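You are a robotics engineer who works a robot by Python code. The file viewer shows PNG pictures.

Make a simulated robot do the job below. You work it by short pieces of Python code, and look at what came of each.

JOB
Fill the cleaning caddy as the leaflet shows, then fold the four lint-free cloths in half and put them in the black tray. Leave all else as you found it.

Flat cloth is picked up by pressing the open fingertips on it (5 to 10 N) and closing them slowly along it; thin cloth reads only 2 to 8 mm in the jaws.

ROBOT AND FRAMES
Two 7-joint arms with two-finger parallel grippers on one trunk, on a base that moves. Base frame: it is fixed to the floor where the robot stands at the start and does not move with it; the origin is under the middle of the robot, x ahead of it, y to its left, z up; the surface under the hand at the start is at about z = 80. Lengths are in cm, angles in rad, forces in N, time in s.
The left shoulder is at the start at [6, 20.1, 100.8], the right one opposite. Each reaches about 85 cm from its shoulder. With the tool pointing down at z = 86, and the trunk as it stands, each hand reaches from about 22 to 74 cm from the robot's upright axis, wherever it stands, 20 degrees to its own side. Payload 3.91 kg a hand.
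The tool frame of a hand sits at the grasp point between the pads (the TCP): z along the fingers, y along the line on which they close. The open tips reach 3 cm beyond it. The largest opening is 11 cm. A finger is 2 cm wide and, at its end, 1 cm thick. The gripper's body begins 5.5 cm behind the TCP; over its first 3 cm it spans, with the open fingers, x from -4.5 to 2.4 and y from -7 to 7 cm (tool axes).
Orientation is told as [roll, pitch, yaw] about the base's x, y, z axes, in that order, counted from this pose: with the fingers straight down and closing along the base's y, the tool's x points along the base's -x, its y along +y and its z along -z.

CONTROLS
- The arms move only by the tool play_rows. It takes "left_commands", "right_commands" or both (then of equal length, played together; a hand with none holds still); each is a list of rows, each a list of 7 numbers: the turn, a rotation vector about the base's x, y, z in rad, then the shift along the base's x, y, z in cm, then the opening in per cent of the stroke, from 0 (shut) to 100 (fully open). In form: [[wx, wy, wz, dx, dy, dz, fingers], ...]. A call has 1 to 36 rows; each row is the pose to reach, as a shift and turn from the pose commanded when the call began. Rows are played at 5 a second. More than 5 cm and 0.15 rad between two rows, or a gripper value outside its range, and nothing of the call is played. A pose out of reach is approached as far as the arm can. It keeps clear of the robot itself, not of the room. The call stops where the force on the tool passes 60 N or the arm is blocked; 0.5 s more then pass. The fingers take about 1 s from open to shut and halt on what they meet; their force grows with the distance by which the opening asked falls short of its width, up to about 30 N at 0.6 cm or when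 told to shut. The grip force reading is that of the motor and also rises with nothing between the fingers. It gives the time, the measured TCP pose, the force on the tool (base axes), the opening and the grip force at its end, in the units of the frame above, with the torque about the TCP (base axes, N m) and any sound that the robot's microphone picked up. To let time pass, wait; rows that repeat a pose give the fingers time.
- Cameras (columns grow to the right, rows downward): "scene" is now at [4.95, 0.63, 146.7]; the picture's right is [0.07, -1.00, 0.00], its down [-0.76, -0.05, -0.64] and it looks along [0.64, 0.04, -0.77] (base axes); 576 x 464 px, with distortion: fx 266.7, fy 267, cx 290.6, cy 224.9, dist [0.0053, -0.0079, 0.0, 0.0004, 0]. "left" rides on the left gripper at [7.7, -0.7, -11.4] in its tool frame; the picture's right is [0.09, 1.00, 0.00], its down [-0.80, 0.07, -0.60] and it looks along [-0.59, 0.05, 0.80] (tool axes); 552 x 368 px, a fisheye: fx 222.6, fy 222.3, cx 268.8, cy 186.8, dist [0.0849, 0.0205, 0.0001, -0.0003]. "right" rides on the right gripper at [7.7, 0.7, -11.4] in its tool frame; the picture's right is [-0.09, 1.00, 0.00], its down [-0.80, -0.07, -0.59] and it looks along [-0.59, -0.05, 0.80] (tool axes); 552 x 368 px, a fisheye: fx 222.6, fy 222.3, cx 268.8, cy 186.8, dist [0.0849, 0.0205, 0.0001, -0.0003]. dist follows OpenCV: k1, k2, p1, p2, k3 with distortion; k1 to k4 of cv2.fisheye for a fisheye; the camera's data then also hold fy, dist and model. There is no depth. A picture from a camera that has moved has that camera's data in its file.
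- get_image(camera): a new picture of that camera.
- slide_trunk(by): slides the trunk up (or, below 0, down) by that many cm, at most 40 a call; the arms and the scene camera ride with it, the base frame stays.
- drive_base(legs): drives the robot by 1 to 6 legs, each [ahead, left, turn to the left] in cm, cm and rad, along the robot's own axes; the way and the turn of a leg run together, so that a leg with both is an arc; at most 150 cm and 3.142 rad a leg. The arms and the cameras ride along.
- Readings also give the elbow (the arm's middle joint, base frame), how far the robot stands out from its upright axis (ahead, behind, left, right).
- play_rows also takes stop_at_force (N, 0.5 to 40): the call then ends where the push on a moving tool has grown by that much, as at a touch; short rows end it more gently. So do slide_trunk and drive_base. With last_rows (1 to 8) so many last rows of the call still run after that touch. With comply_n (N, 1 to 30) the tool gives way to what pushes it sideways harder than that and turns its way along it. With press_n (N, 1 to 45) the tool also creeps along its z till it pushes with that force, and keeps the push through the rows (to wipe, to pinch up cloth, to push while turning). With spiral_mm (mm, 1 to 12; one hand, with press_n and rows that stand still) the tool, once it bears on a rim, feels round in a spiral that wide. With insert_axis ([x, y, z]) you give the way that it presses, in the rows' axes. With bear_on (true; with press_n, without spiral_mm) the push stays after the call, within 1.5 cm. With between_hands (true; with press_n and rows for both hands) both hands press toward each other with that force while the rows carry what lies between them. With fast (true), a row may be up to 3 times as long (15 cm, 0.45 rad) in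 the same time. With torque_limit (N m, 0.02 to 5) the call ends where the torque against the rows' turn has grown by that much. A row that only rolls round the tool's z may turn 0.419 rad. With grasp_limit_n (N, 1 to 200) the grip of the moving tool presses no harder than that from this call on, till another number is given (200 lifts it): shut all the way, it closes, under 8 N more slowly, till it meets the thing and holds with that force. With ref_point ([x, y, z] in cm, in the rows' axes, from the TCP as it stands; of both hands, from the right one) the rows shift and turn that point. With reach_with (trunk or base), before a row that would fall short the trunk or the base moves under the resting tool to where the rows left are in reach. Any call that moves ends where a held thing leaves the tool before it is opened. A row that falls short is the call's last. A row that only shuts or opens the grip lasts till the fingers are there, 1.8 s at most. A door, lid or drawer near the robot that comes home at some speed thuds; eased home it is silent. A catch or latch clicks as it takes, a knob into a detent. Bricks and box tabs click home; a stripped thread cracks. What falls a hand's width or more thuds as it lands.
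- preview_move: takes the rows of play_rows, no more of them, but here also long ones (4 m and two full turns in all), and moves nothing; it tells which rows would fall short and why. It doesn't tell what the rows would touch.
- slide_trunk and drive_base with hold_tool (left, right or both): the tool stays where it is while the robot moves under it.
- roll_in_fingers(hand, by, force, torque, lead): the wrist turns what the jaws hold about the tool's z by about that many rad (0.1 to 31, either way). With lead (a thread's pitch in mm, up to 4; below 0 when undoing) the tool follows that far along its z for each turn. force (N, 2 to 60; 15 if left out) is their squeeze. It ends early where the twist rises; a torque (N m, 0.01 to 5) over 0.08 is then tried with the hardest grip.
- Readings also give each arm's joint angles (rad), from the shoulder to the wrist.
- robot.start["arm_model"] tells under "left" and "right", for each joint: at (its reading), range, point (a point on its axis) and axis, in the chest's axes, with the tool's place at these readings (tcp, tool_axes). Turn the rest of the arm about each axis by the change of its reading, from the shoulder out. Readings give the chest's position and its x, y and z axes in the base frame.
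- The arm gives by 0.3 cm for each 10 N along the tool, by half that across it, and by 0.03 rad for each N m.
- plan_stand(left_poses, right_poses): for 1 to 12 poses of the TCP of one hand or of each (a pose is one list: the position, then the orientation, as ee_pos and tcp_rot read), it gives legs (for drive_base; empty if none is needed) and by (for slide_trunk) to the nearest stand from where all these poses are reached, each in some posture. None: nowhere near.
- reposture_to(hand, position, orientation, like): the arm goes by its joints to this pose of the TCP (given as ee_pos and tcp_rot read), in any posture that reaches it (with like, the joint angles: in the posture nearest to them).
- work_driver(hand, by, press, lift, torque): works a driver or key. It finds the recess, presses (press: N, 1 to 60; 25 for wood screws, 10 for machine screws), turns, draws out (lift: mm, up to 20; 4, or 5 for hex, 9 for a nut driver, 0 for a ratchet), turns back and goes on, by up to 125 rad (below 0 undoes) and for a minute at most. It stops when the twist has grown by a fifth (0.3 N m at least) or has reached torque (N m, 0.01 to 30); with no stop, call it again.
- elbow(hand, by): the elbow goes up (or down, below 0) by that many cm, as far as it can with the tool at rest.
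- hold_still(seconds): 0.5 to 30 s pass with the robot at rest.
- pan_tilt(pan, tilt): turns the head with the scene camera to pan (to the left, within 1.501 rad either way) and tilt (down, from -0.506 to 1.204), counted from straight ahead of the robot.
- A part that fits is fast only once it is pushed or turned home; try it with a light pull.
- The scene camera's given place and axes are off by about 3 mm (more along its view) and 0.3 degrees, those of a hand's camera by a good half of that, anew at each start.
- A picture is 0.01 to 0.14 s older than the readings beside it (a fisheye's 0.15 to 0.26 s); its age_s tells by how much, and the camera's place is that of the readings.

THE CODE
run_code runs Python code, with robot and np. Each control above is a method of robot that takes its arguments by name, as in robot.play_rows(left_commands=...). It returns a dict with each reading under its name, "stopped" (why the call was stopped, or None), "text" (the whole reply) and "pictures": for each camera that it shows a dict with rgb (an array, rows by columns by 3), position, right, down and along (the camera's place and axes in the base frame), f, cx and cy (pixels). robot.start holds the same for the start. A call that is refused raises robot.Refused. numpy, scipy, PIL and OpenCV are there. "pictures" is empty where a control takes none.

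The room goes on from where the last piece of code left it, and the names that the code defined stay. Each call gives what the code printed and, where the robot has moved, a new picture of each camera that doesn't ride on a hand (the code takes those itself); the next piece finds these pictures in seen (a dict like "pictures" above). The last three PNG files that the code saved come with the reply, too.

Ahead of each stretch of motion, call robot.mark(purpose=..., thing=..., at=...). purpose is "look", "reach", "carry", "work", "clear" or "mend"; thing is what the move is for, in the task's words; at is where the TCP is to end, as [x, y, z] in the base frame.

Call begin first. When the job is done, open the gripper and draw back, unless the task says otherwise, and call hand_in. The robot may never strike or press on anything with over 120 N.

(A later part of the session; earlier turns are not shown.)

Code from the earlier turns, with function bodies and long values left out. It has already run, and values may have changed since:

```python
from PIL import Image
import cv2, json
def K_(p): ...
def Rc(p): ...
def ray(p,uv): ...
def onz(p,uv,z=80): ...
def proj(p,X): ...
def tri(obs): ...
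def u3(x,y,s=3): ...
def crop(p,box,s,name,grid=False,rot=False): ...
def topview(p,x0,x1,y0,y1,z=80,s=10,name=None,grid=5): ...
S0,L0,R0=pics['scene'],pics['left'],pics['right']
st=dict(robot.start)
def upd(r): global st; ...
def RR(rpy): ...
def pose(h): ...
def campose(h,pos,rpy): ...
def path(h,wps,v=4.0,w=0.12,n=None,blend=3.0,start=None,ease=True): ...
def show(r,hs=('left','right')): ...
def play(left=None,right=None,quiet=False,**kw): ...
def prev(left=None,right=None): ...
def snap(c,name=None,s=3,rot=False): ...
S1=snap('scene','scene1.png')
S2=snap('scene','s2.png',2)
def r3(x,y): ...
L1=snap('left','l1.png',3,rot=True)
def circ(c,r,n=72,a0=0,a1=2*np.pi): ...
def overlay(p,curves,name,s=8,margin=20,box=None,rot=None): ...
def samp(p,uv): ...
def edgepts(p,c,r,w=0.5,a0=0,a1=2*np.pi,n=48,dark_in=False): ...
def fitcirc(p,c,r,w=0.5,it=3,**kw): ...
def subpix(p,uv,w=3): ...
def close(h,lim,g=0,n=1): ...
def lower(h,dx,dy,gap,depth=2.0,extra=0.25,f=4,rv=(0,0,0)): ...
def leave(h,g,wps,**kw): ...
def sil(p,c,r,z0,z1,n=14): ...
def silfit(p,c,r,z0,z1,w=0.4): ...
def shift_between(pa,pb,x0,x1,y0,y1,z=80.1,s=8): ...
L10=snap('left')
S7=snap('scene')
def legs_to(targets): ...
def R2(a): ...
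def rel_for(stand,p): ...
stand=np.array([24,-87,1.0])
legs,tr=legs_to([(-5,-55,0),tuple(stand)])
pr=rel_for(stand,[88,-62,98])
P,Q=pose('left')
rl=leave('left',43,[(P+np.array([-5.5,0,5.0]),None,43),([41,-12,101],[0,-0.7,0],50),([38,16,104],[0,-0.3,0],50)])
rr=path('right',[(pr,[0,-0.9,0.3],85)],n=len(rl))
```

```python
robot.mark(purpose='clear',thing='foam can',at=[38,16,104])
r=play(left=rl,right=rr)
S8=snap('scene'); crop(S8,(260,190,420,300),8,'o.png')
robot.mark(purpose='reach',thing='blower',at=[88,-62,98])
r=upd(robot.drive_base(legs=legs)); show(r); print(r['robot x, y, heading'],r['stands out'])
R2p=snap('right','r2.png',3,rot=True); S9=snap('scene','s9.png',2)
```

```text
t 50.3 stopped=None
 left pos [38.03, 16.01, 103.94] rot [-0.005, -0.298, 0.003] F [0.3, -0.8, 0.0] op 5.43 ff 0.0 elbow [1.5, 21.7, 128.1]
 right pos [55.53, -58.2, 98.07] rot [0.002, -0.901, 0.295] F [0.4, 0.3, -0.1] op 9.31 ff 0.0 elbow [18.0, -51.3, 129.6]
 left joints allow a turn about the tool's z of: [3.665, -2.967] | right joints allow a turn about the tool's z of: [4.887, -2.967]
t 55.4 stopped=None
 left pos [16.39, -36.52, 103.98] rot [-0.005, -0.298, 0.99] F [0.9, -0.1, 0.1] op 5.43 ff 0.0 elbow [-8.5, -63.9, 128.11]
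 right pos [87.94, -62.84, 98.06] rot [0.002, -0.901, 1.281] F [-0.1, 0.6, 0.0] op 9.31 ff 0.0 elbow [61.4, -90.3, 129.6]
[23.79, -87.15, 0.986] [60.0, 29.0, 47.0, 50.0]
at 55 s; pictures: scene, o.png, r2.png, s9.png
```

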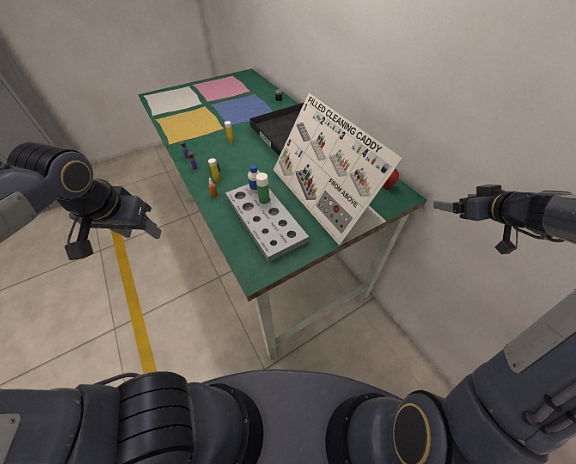

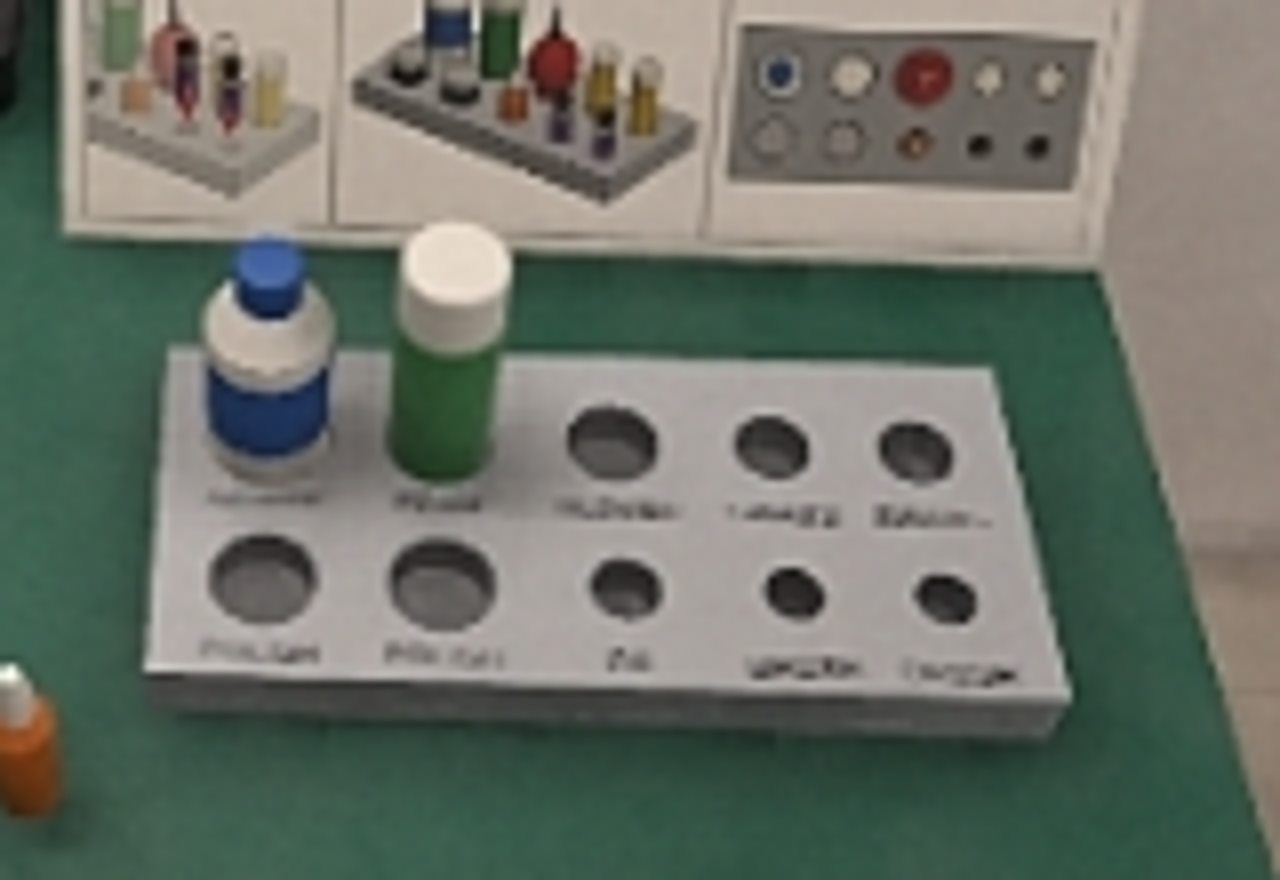

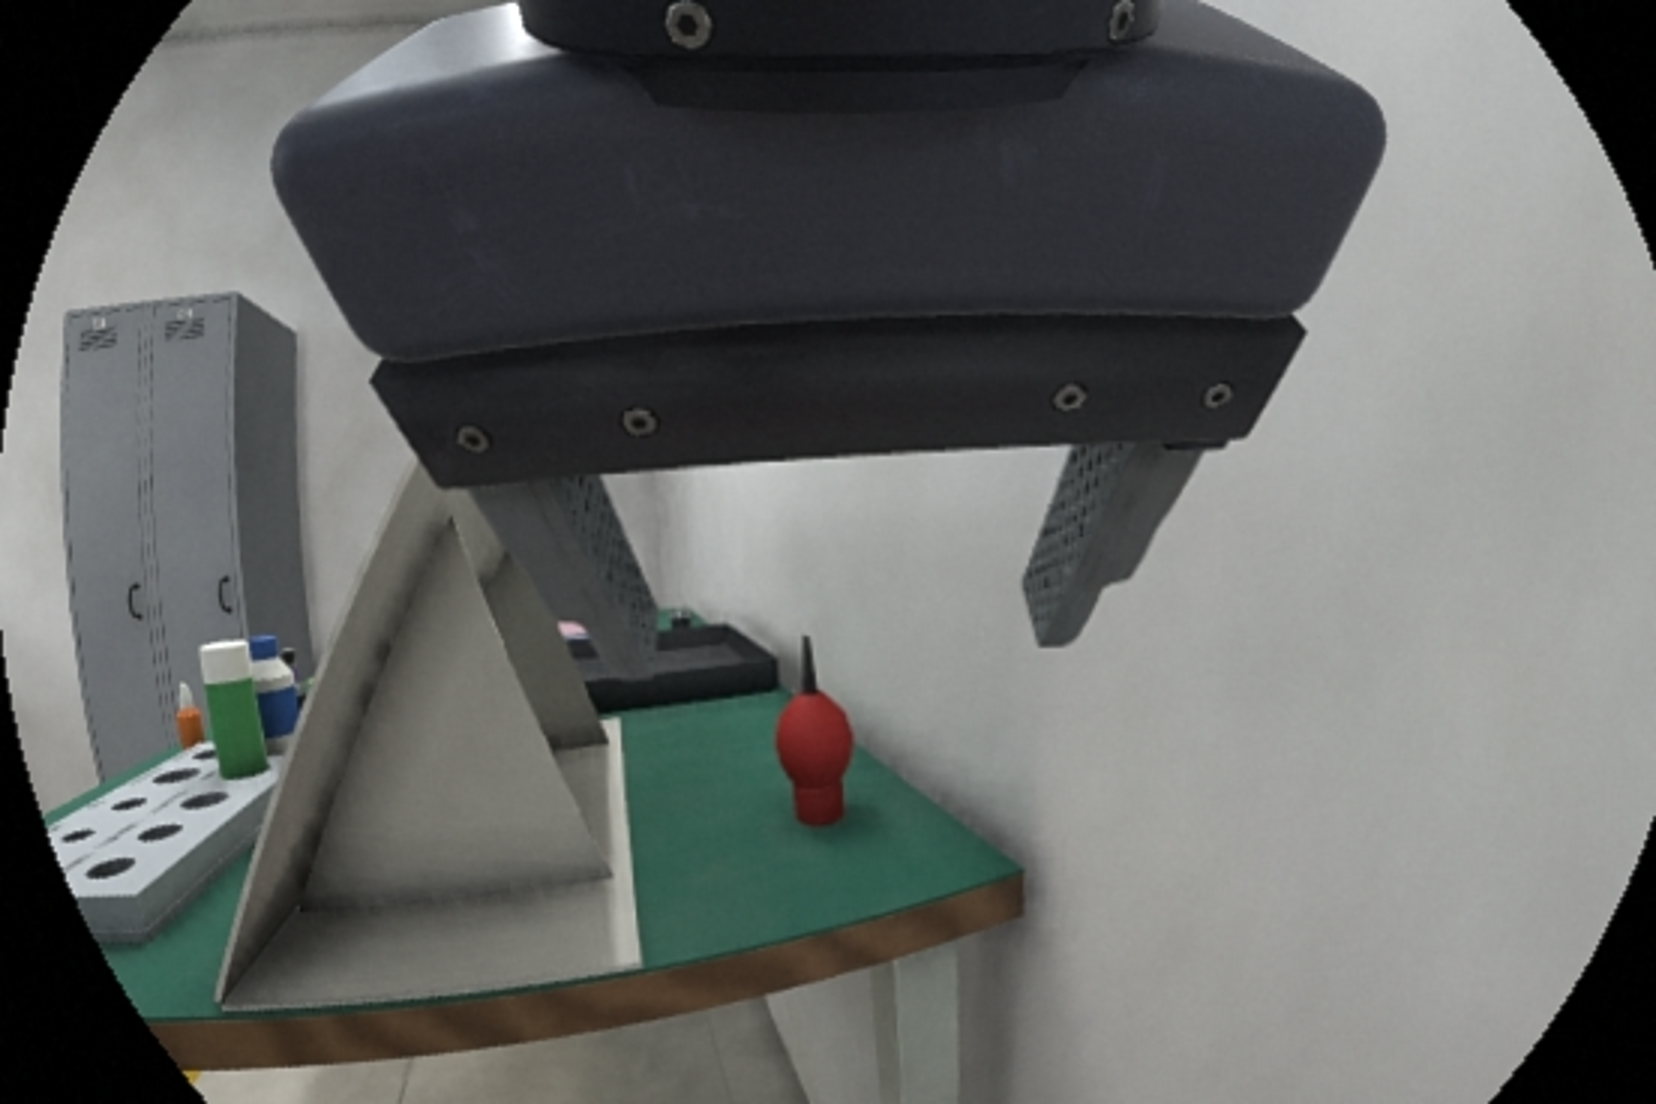

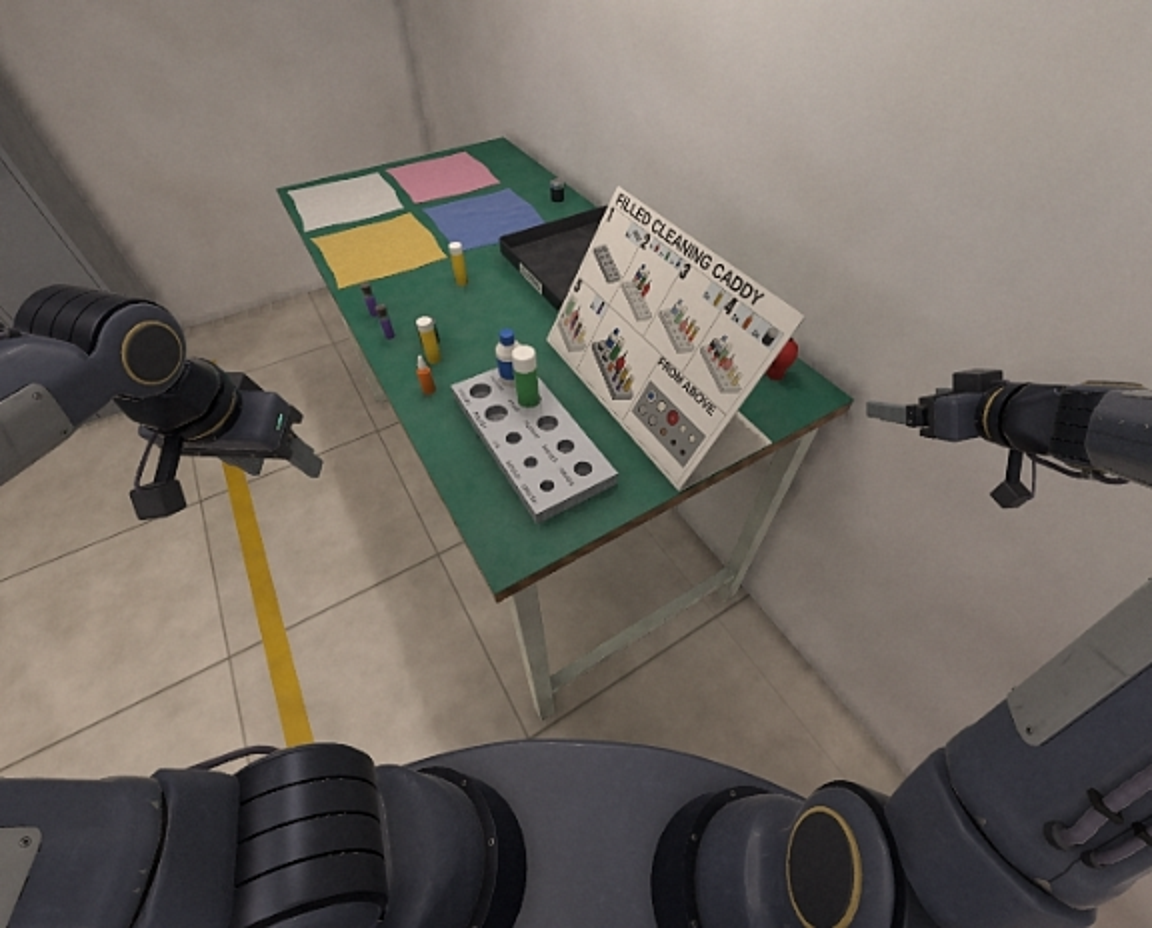

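```python
print(tri([(R2p,r3(814,741)),(L1,r3(1624,399))]), onz(R2p,[r3(820,825)],80))
print('table corner',onz(R2p,[r3(1023,871)],80),onz(S9,[u3(851,401,2)],80),'leaflet corner',tri([(S9,u3(803,316,2)),(S1,u3(1453,381)),(R0,u3(201,1042))]))
c=[93.9,-38.3]
print(silfit(R2p,c,1.6,80.6,81.8))
overlay(R2p,[circ(c+[80],1.6),circ(c+[82.5],1.6),circ(c+[85.2],2.4),np.array([c+[z] for z in range(80,94)])],'o.png',s=12)
```

```text
(array([ 94.08, -37.04,  85.47]), [array([-0.1,  0.2]), array([ 0. , -0.2])]) [ 93.79044438 -37.67335598  80.        ]
table corner [101.57542401 -48.59816115  80.        ] [101.71512802 -48.43050886  80.        ] leaflet corner (array([ 78.05, -48.88, 106.66]), [array([0.3, 0.8]), array([-1.3,  1.1]), array([-0.9,  2.1])])
{'bearing': np.float64(1.3044367086585287), 'r_at_D': np.float64(1.4714037312860964), 'D': np.float64(39.064779533487716), 'D_for_r': np.float64(42.47892398570198), 'c_sameD': array([ 93.69, -38.24]), 'c_for_r': array([ 94.59, -34.95])}
at 55 s; pictures: o.png
```

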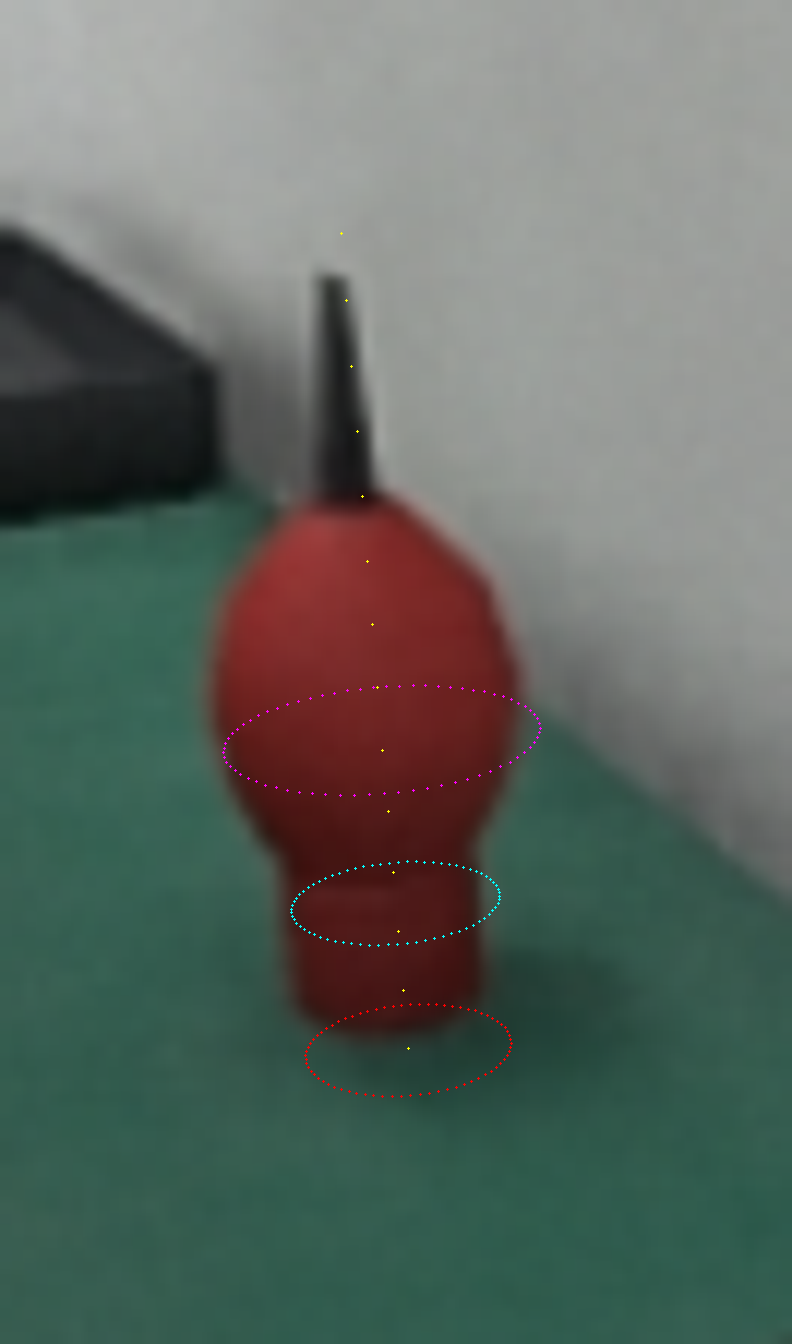

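```python
rows=path('right',[([91.8,-44.8,88.3],[0,-0.9,1.3],80)],v=3.2)
prev(right=rows)
robot.mark(purpose='reach',thing='blower',at=[93.9,-37.3,86.1])
r=play(right=rows)
R3=snap('right'); c=[94.1,-36.6]
print(silfit(R3,c,1.6,80.6,81.8)); print(silfit(R3,c,2.4,85.3,85.7))
overlay(R3,[circ(c+[80],1.6),circ(c+[82.5],1.6),circ(c+[85.5],2.4),np.array([c+[z] for z in range(80,94)])],'o.png',s=8)
```

```text
every row is in reach
t 57.7 stopped=None
 right pos [91.76, -44.83, 88.32] rot [0.0, -0.904, 1.302] F [-0.2, 0.4, -0.3] op 9.01 ff 0.1 elbow [67.5, -76.8, 118.8]
 right joints allow a turn about the tool's z of: [4.712, -2.793]
{'bearing': np.float64(1.2672415901538518), 'r_at_D': np.float64(1.659688232546336), 'D': np.float64(22.41670136304626), 'D_for_r': np.float64(21.610517853613015), 'c_sameD': array([ 94.19, -36.63]), 'c_for_r': array([ 93.95, -37.4 ])}
{'bearing': np.float64(1.268457198990174), 'r_at_D': np.float64(2.4433425547212564), 'D': np.float64(22.41670136304626), 'D_for_r': np.float64(22.019050569619658), 'c_sameD': array([ 94.16, -36.62]), 'c_for_r': array([ 94.05, -37.  ])}
at 58 s; pictures: scene, o.png
```

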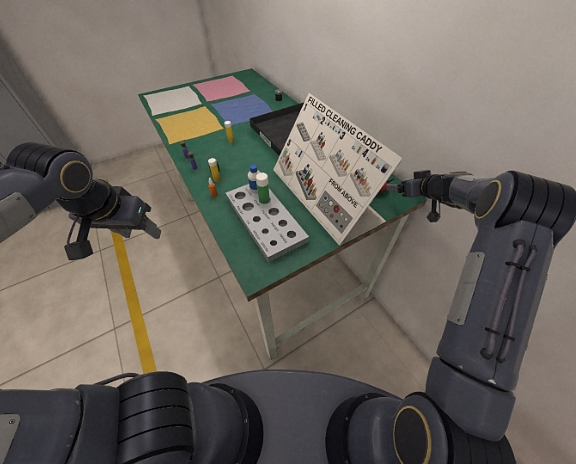

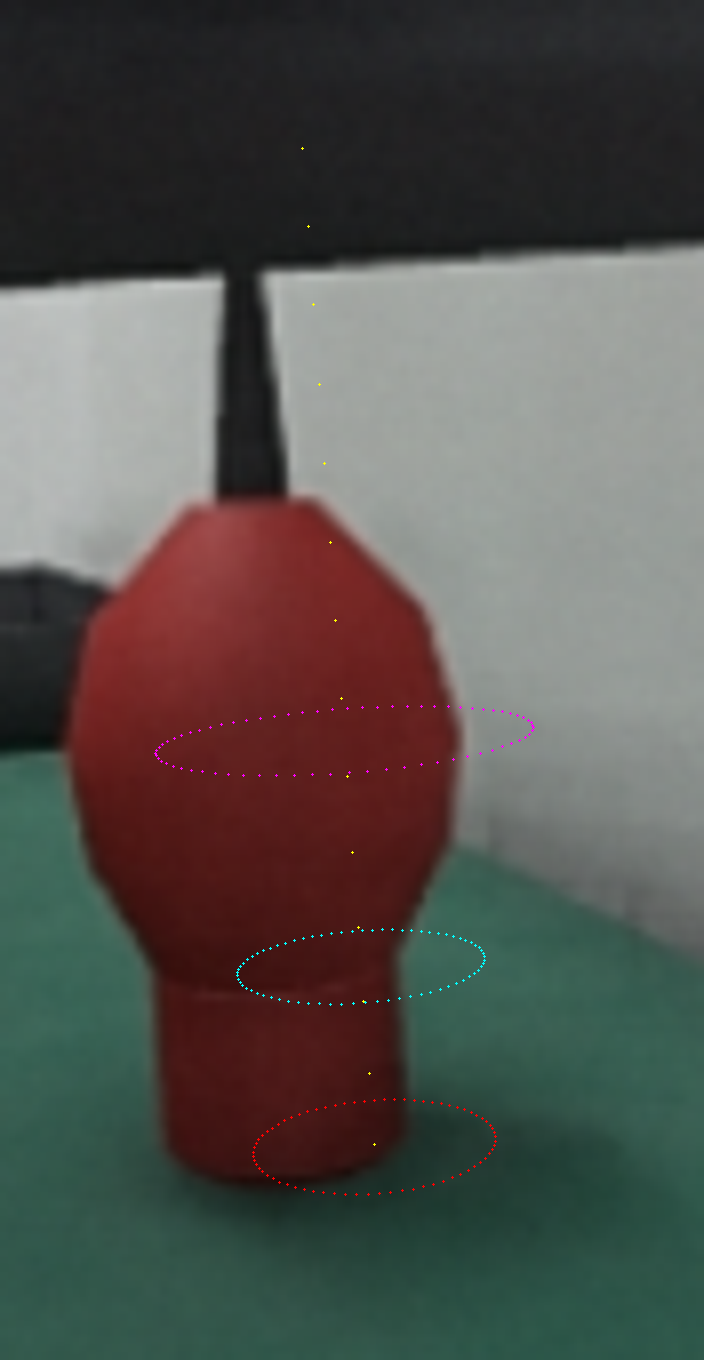

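```python
R3b=snap('right','r3.png',3,rot=True); print(R3b['position'],R3['position'],R3b['age_s'],np.abs(R3b['rgb'].astype(int)-R3['rgb']).mean())
c=[93.0,-36.8]
print(silfit(R3b,c,1.6,80.6,81.8)); print(silfit(R3b,c,2.45,85.3,85.7)); print(silfit(R2p,[94.0,-37],2.45,85.3,85.7))
marks=[np.array([[93.0,43.7,85]]),circ([51.25,-22.4,93.0],1.85),np.array([[99.62,28.02,84.03],[100.1,-2.5,84]]),circ([51.5,-40,82.5],1.42)]
a=overlay(R2p,marks,None,s=3,box=(220,60,552,200)); b=overlay(R3b,marks,None,s=3,box=(220,60,552,200))
Image.fromarray(np.vstack([np.array(a),np.array(b)])).resize((1660,1400),Image.BICUBIC).save('o.png')
```

```text
[ 87.48 -57.98  89.28] [ 87.49 -58.02  89.32] 0.205 9.592644008611636
{'bearing': np.float64(1.3136141736010143), 'r_at_D': np.float64(1.5920746823663574), 'D': np.float64(21.88750328383756), 'D_for_r': np.float64(21.996458860892513), 'c_sameD': array([ 93.05, -36.81]), 'c_for_r': array([ 93.07, -36.71])}
{'bearing': np.float64(1.3163997990538128), 'r_at_D': np.float64(2.2263779392126155), 'D': np.float64(21.88750328383756), 'D_for_r': np.float64(24.085929931719907), 'c_sameD': array([ 92.99, -36.8 ]), 'c_for_r': array([ 93.54, -34.67])}
{'bearing': np.float64(1.3037019445753177), 'r_at_D': np.float64(2.401450381431421), 'D': np.float64(40.344677468037844), 'D_for_r': np.float64(41.16031734862453), 'c_sameD': array([ 94.06, -37.02]), 'c_for_r': array([ 94.27, -36.23])}
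at 58 s; pictures: r3.png, o.png
```

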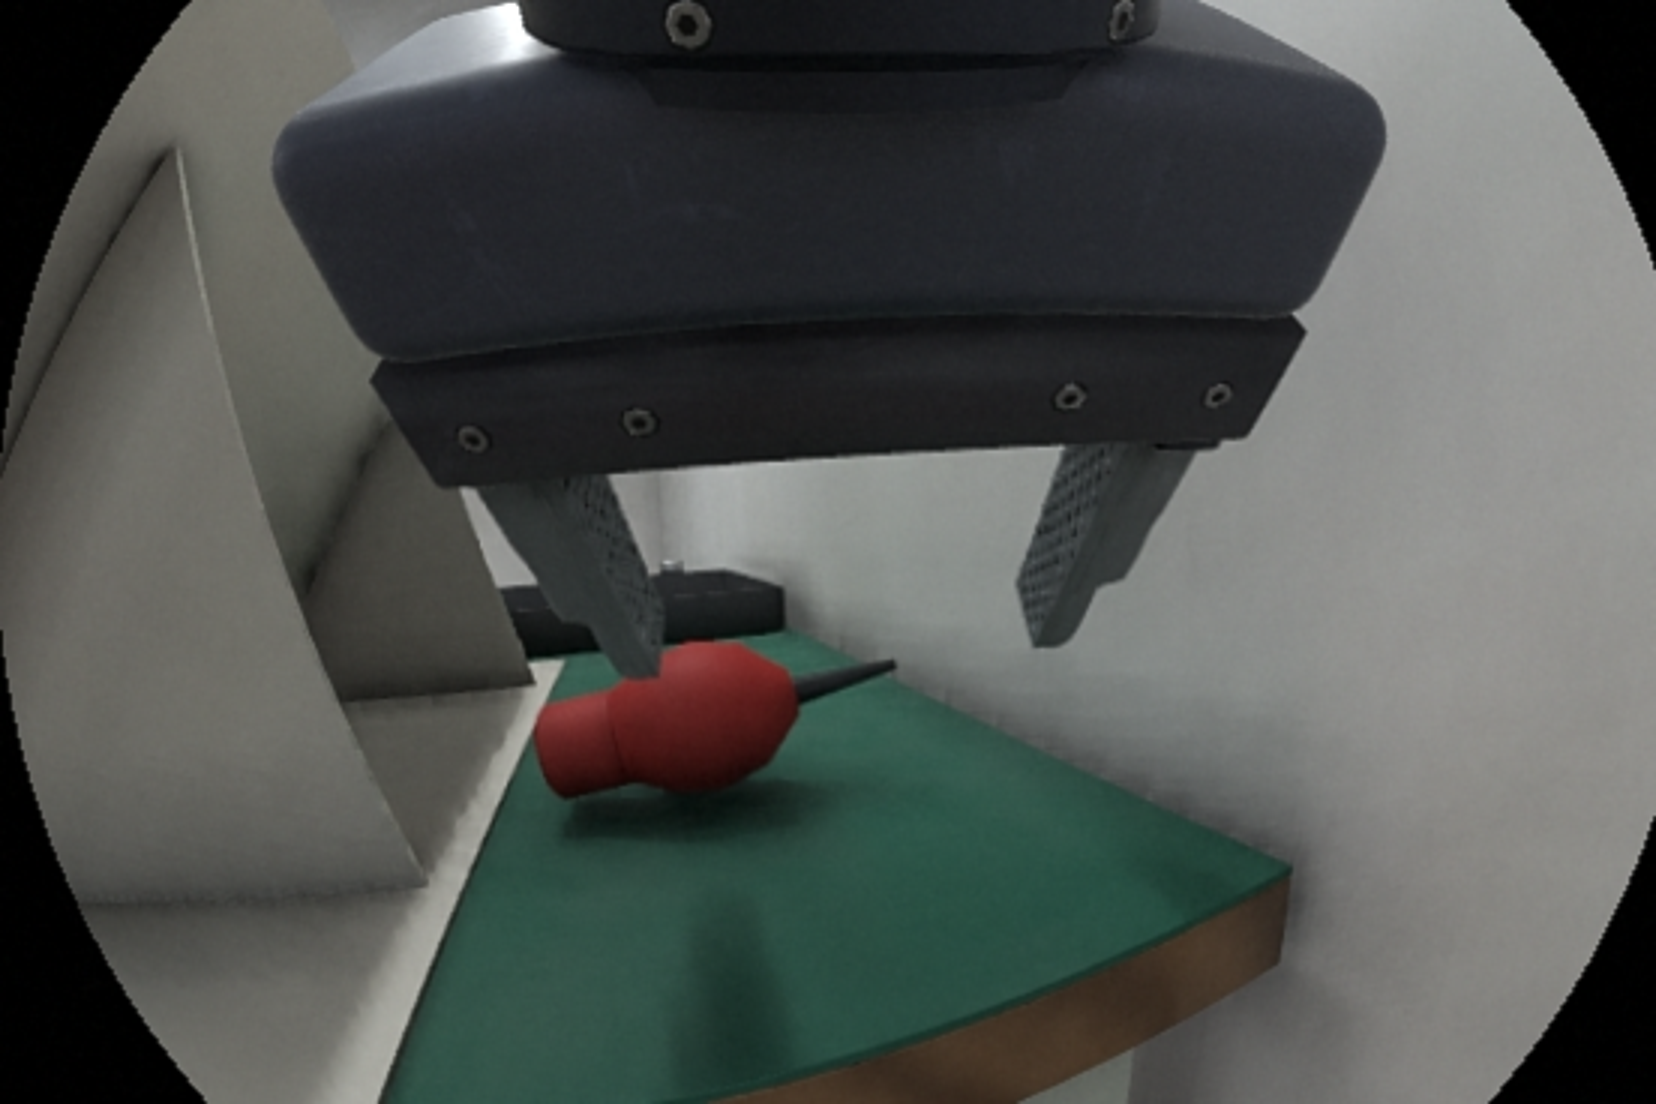

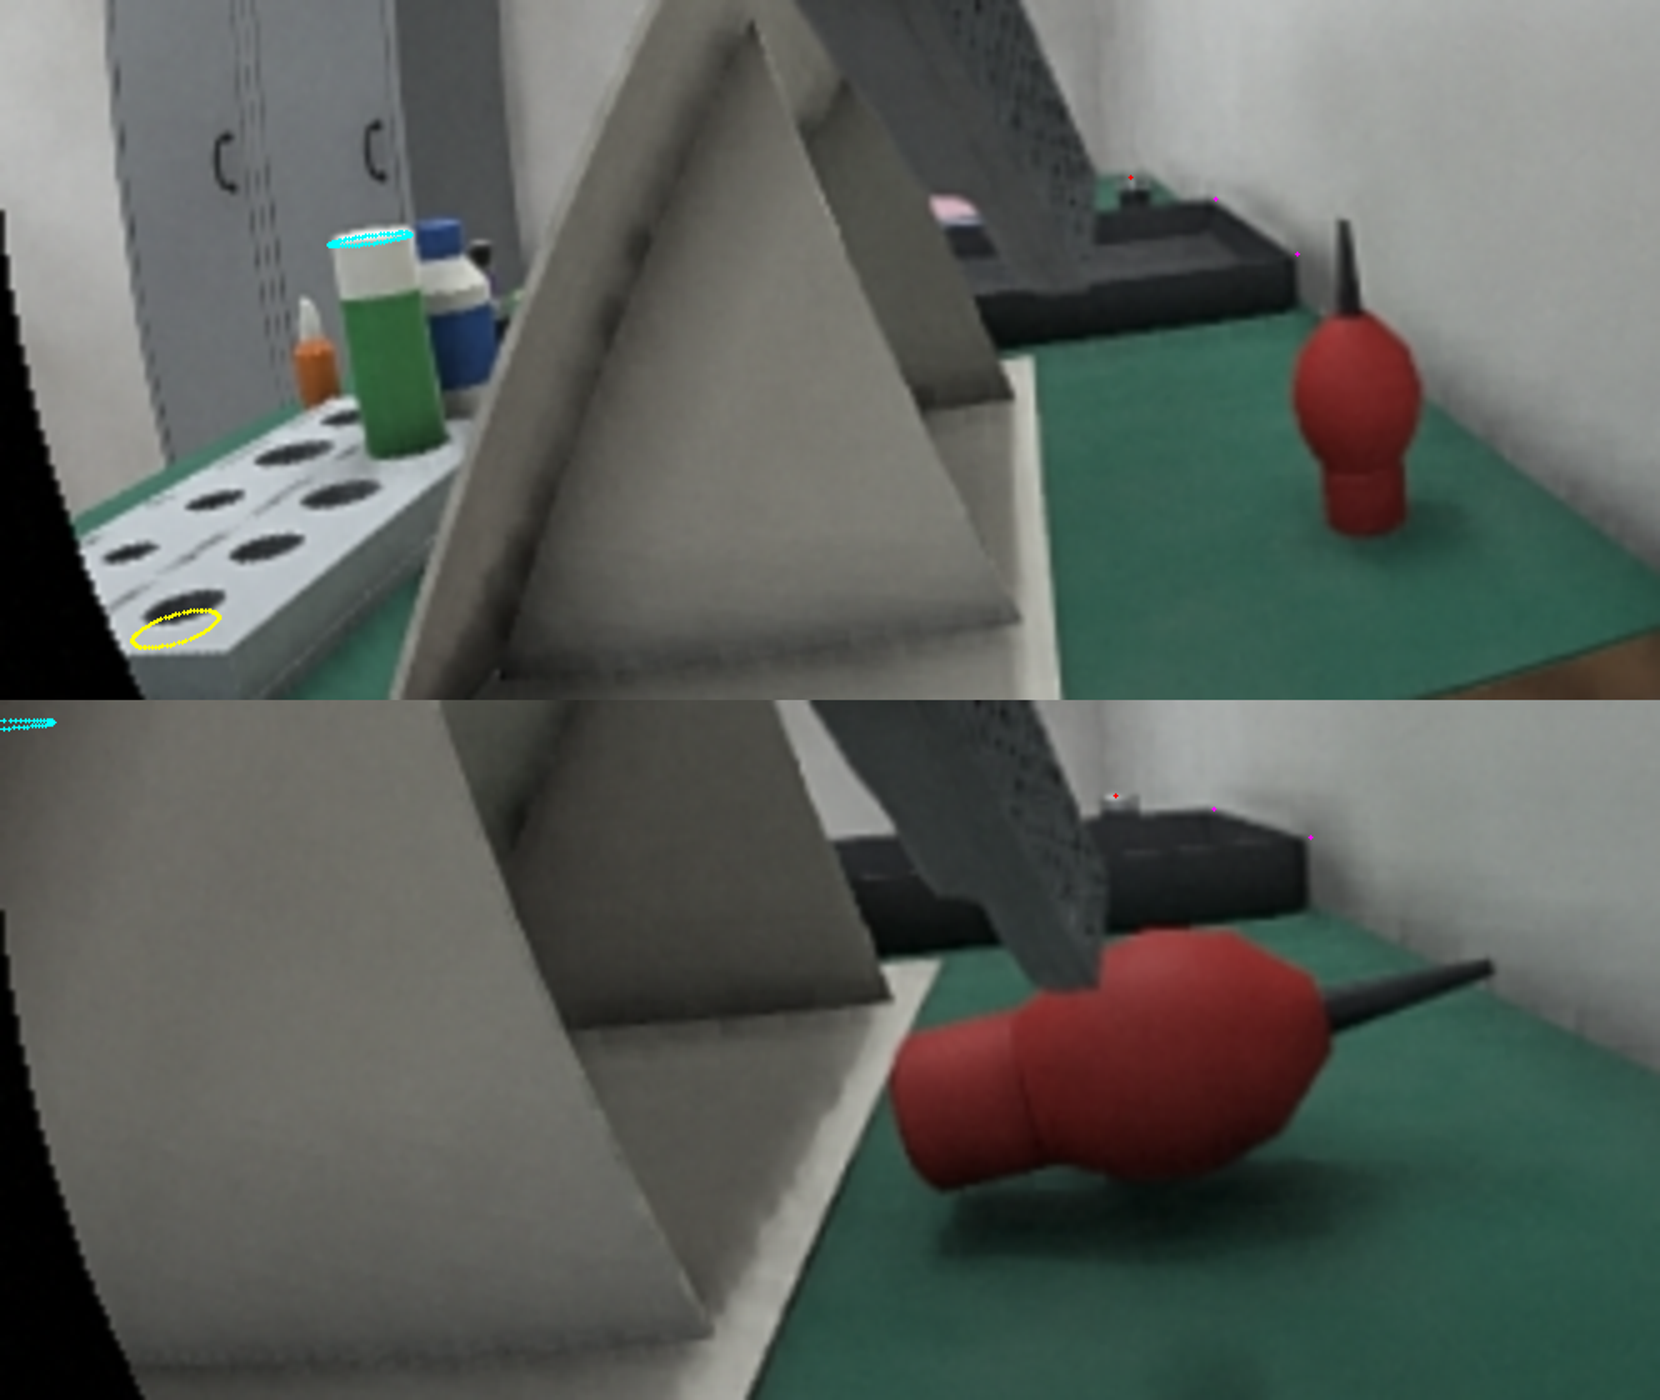

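```python
import time
R4=snap('right'); time.sleep(1.0); R5=snap('right','r5.png',3,rot=True); S10=snap('scene')
print(np.abs(R4['rgb'].astype(int)-R3b['rgb']).mean(),np.abs(R5['rgb'].astype(int)-R4['rgb']).mean())
print('table corner',onz(R2p,[r3(1023,871)],80),onz(R3b,[r3(1290,869)],80))
a=Image.fromarray(S9['rgb']).crop((200,80,460,310)).resize((780,690),Image.BICUBIC); b=Image.fromarray(S10['rgb']).crop((200,80,460,310)).resize((780,690),Image.BICUBIC)
Image.fromarray(np.hstack([np.array(a),np.array(b)])).save('o.png')
a=Image.fromarray(R3['rgb']).resize((1104,736),Image.BICUBIC).rotate(180); a.save('o2.png')
print(S9['position'],S10['position'],S9['along'],S10['along'])
```

```text
2.5165340789750053 3.6221037465868515
table corner [101.57542401 -48.59816115  80.        ] [101.52296351 -48.45713191  80.        ]
[ 26.2  -82.64 146.75] [ 26.21 -82.56 146.75] [ 0.327   0.5561 -0.7641] [ 0.327   0.5557 -0.7644]
at 58 s; pictures: r5.png, o.png, o2.png
```

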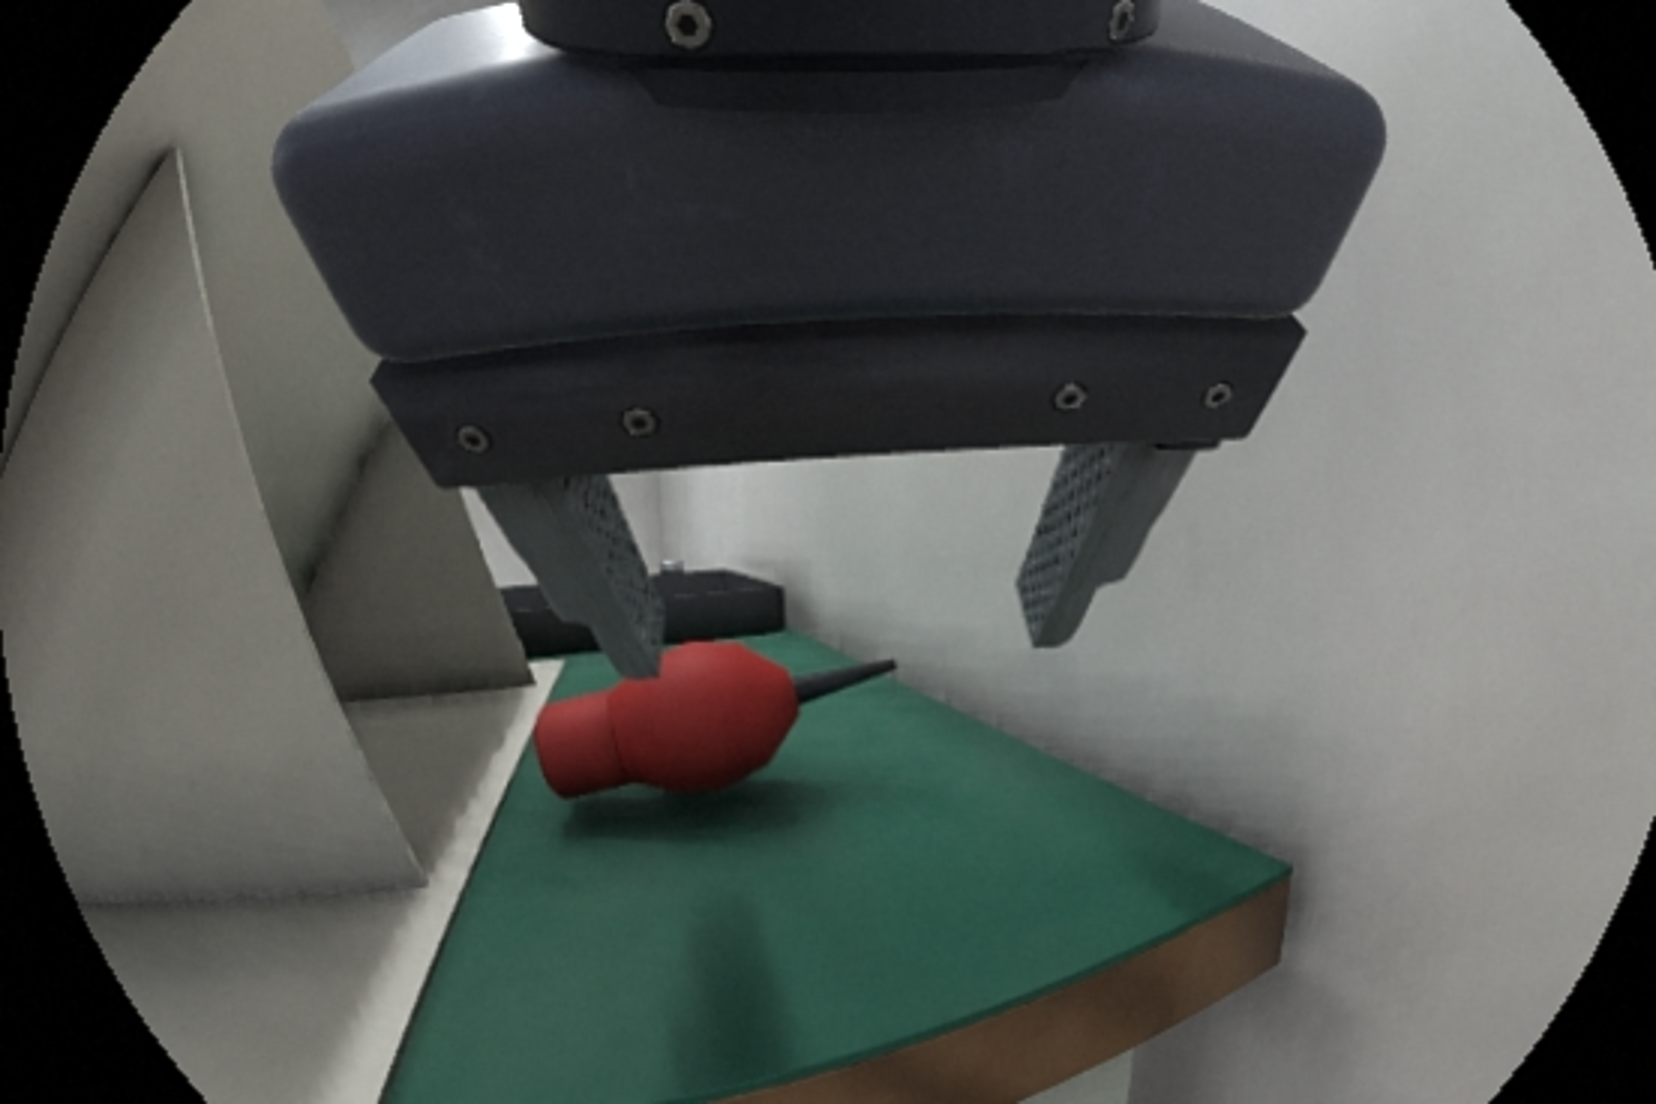

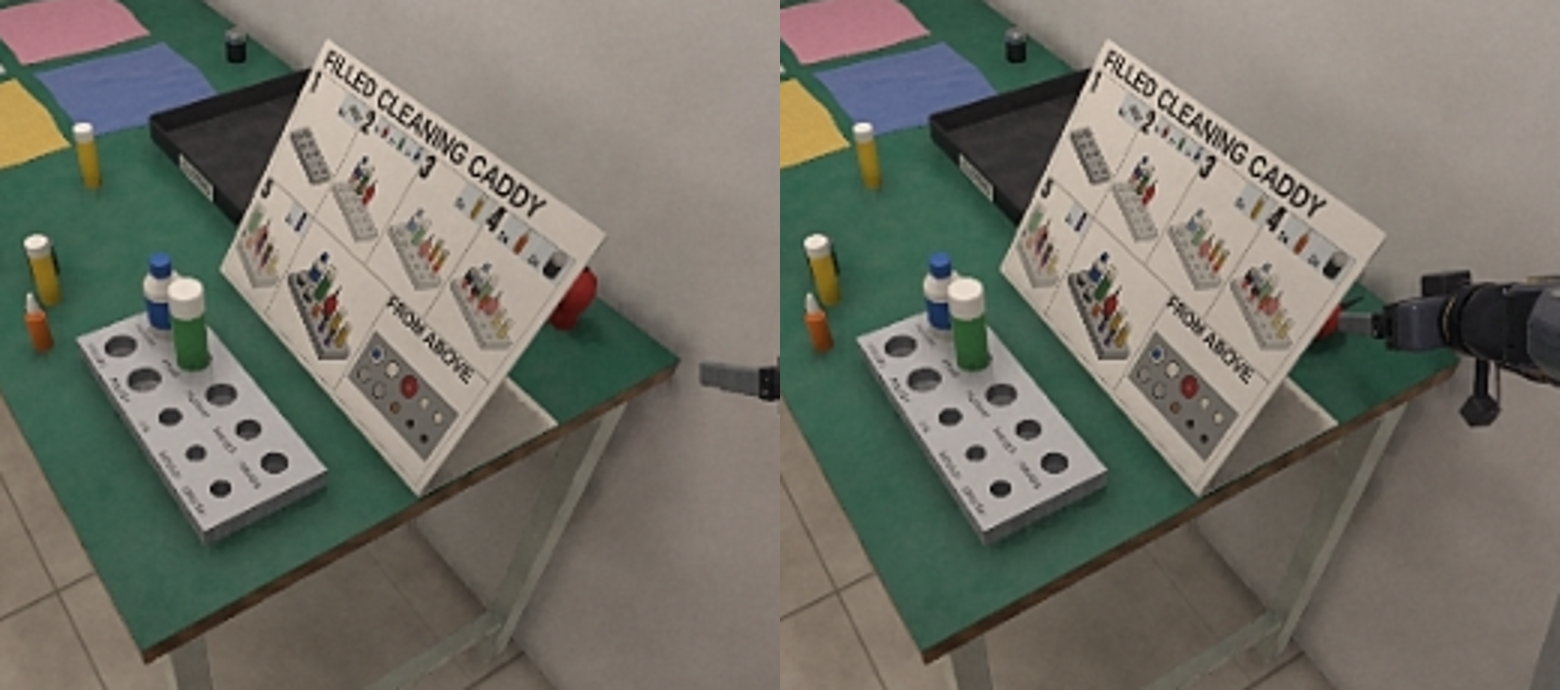

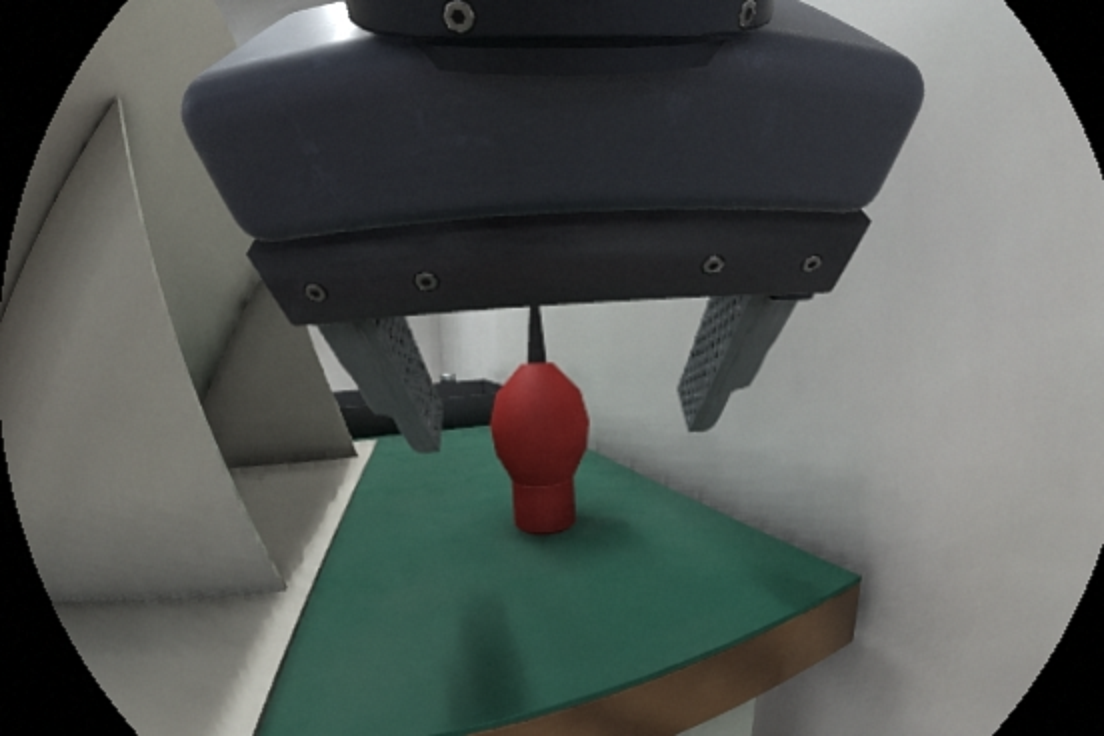

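```python
crop(S10,(360,160,420,220),16,'o2.png')
print('wall',onz(S9,[u3(745,592,2),u3(900,785,2),u3(690,530,2)],0).round(1),'leg foot',onz(S9,[u3(543,718,2),u3(733,596,2)],0).round(1))
bc=onz(R5,[r3(706,716)],82.45); print('bulb',bc)
print('tip',tri([(R5,r3(895,663)),(S10,((1362-780)/3+200,299/3+80))]))
prof=np.array([[0,1.6],[2.6,1.6],[3.9,2.25],[5.5,2.45],[7.2,2.15],[8.6,0.8],[8.6,.45],[12,.17]])
def blower_curves(b,a):
    a=a/np.linalg.norm(a); e1=np.cross(a,[0.1,0.2,1.]); e1/=np.linalg.norm(e1); e2=np.cross(a,e1); t=np.linspace(0,2*np.pi,40)
    return [b+a*h+r*(np.outer(np.cos(t),e1)+np.outer(np.sin(t),e2)) for h,r in prof]
def blower_mask(p,b,a,box,ss=4):
    cs=[proj(p,c) for c in blower_curves(b,a)]; m=np.zeros(((box[3]-box[1])*ss,(box[2]-box[0])*ss),np.uint8)
    for i in range(len(cs)-1):
        q=((np.vstack(cs[i:i+2])-box[:2]+.5)*ss-.5); cv2.fillConvexPoly(m,np.round(cv2.convexHull(q.astype(np.float32))*16).astype(np.int32),255,shift=4)
    return m
a=overlay(R3,blower_curves(np.array([93.07,-36.7,80]),np.array([0,0,1.])),None,s=8,box=(250,90,315,225))
a.save('o.png')
```

```text
wall [[ 102.7  -47.1    0. ]
 [ 101.3 -102.6    0. ]
 [ 101.9  -22.1    0. ]] leg foot [[ 35.7 -47.1   0. ]
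 [ 98.9 -46.3   0. ]]
bulb [ 89.59682041 -33.7273961   82.45      ]
tip (array([ 95.51, -37.69,  84.36]), [array([ 0.7, -0.7]), array([ 0.2, -0.2])])
at 58 s; pictures: o2.png, o.png
```

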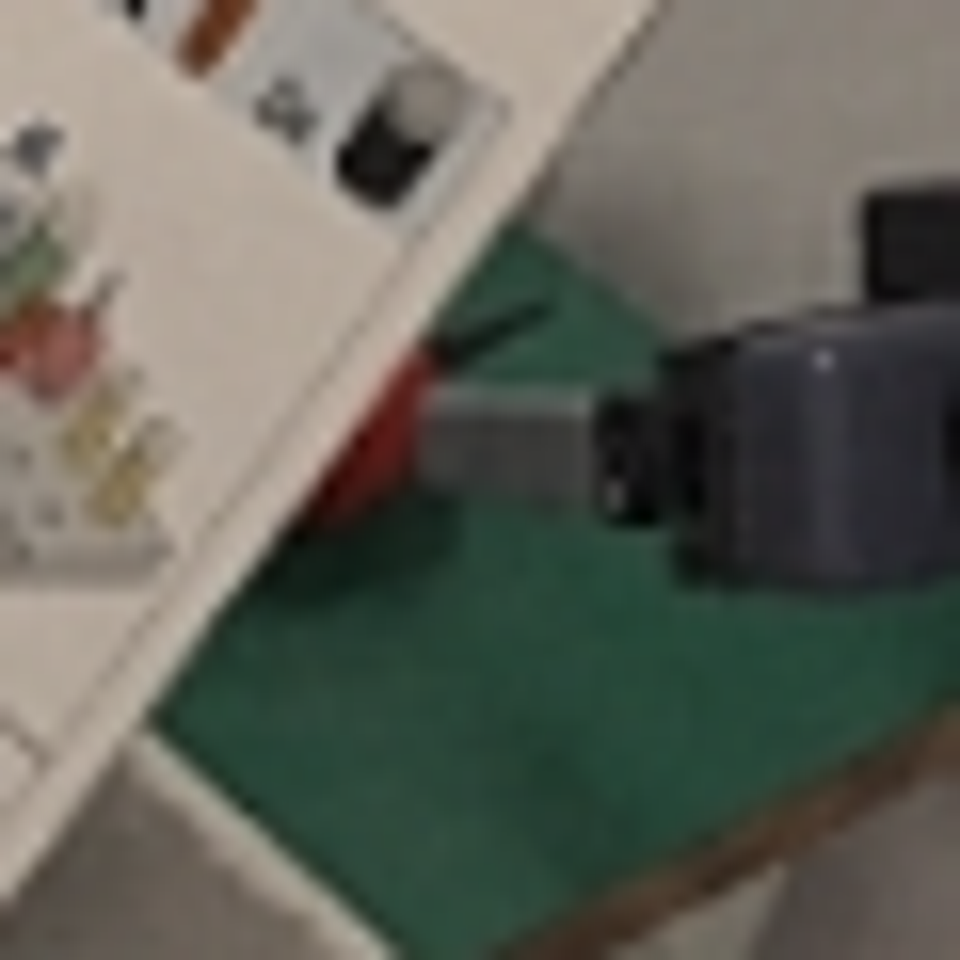

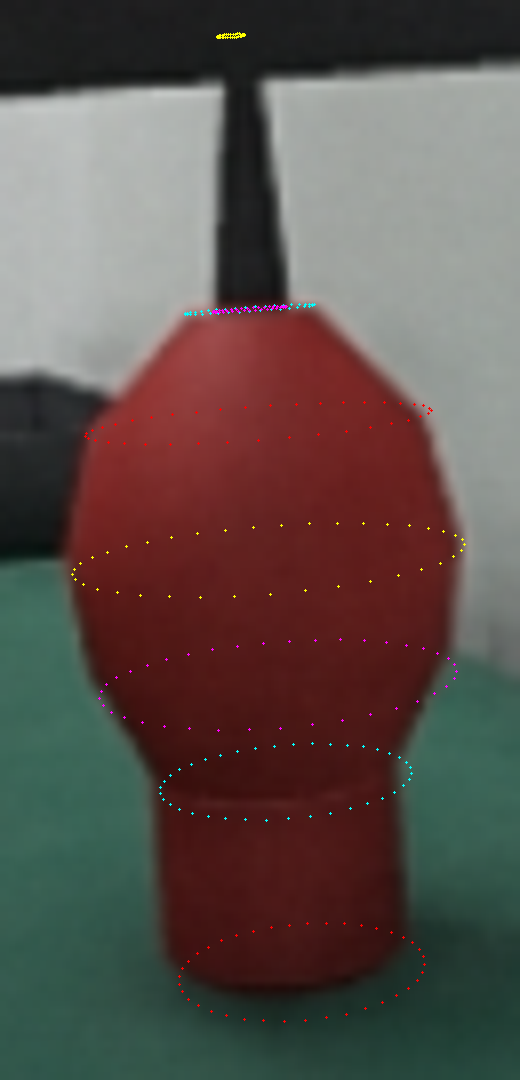

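```python
robot.mark(purpose='mend',thing='blower',at=st['right_ee_pos'])
r=upd(robot.hold_still(seconds=1.0)); show(r,['right'])
R6=snap('right','r6.png',3,rot=True); S11=snap('scene'); crop(S11,(340,140,440,240),10,'o2.png')
```

```text
t 58.8 stopped=None
 right pos [91.76, -44.79, 88.27] rot [0.002, -0.904, 1.3] F [-0.1, 0.6, -0.3] op 9.01 ff 0.1 elbow [67.5, -76.7, 118.8]
at 59 s; pictures: scene, r6.png, o2.png
```

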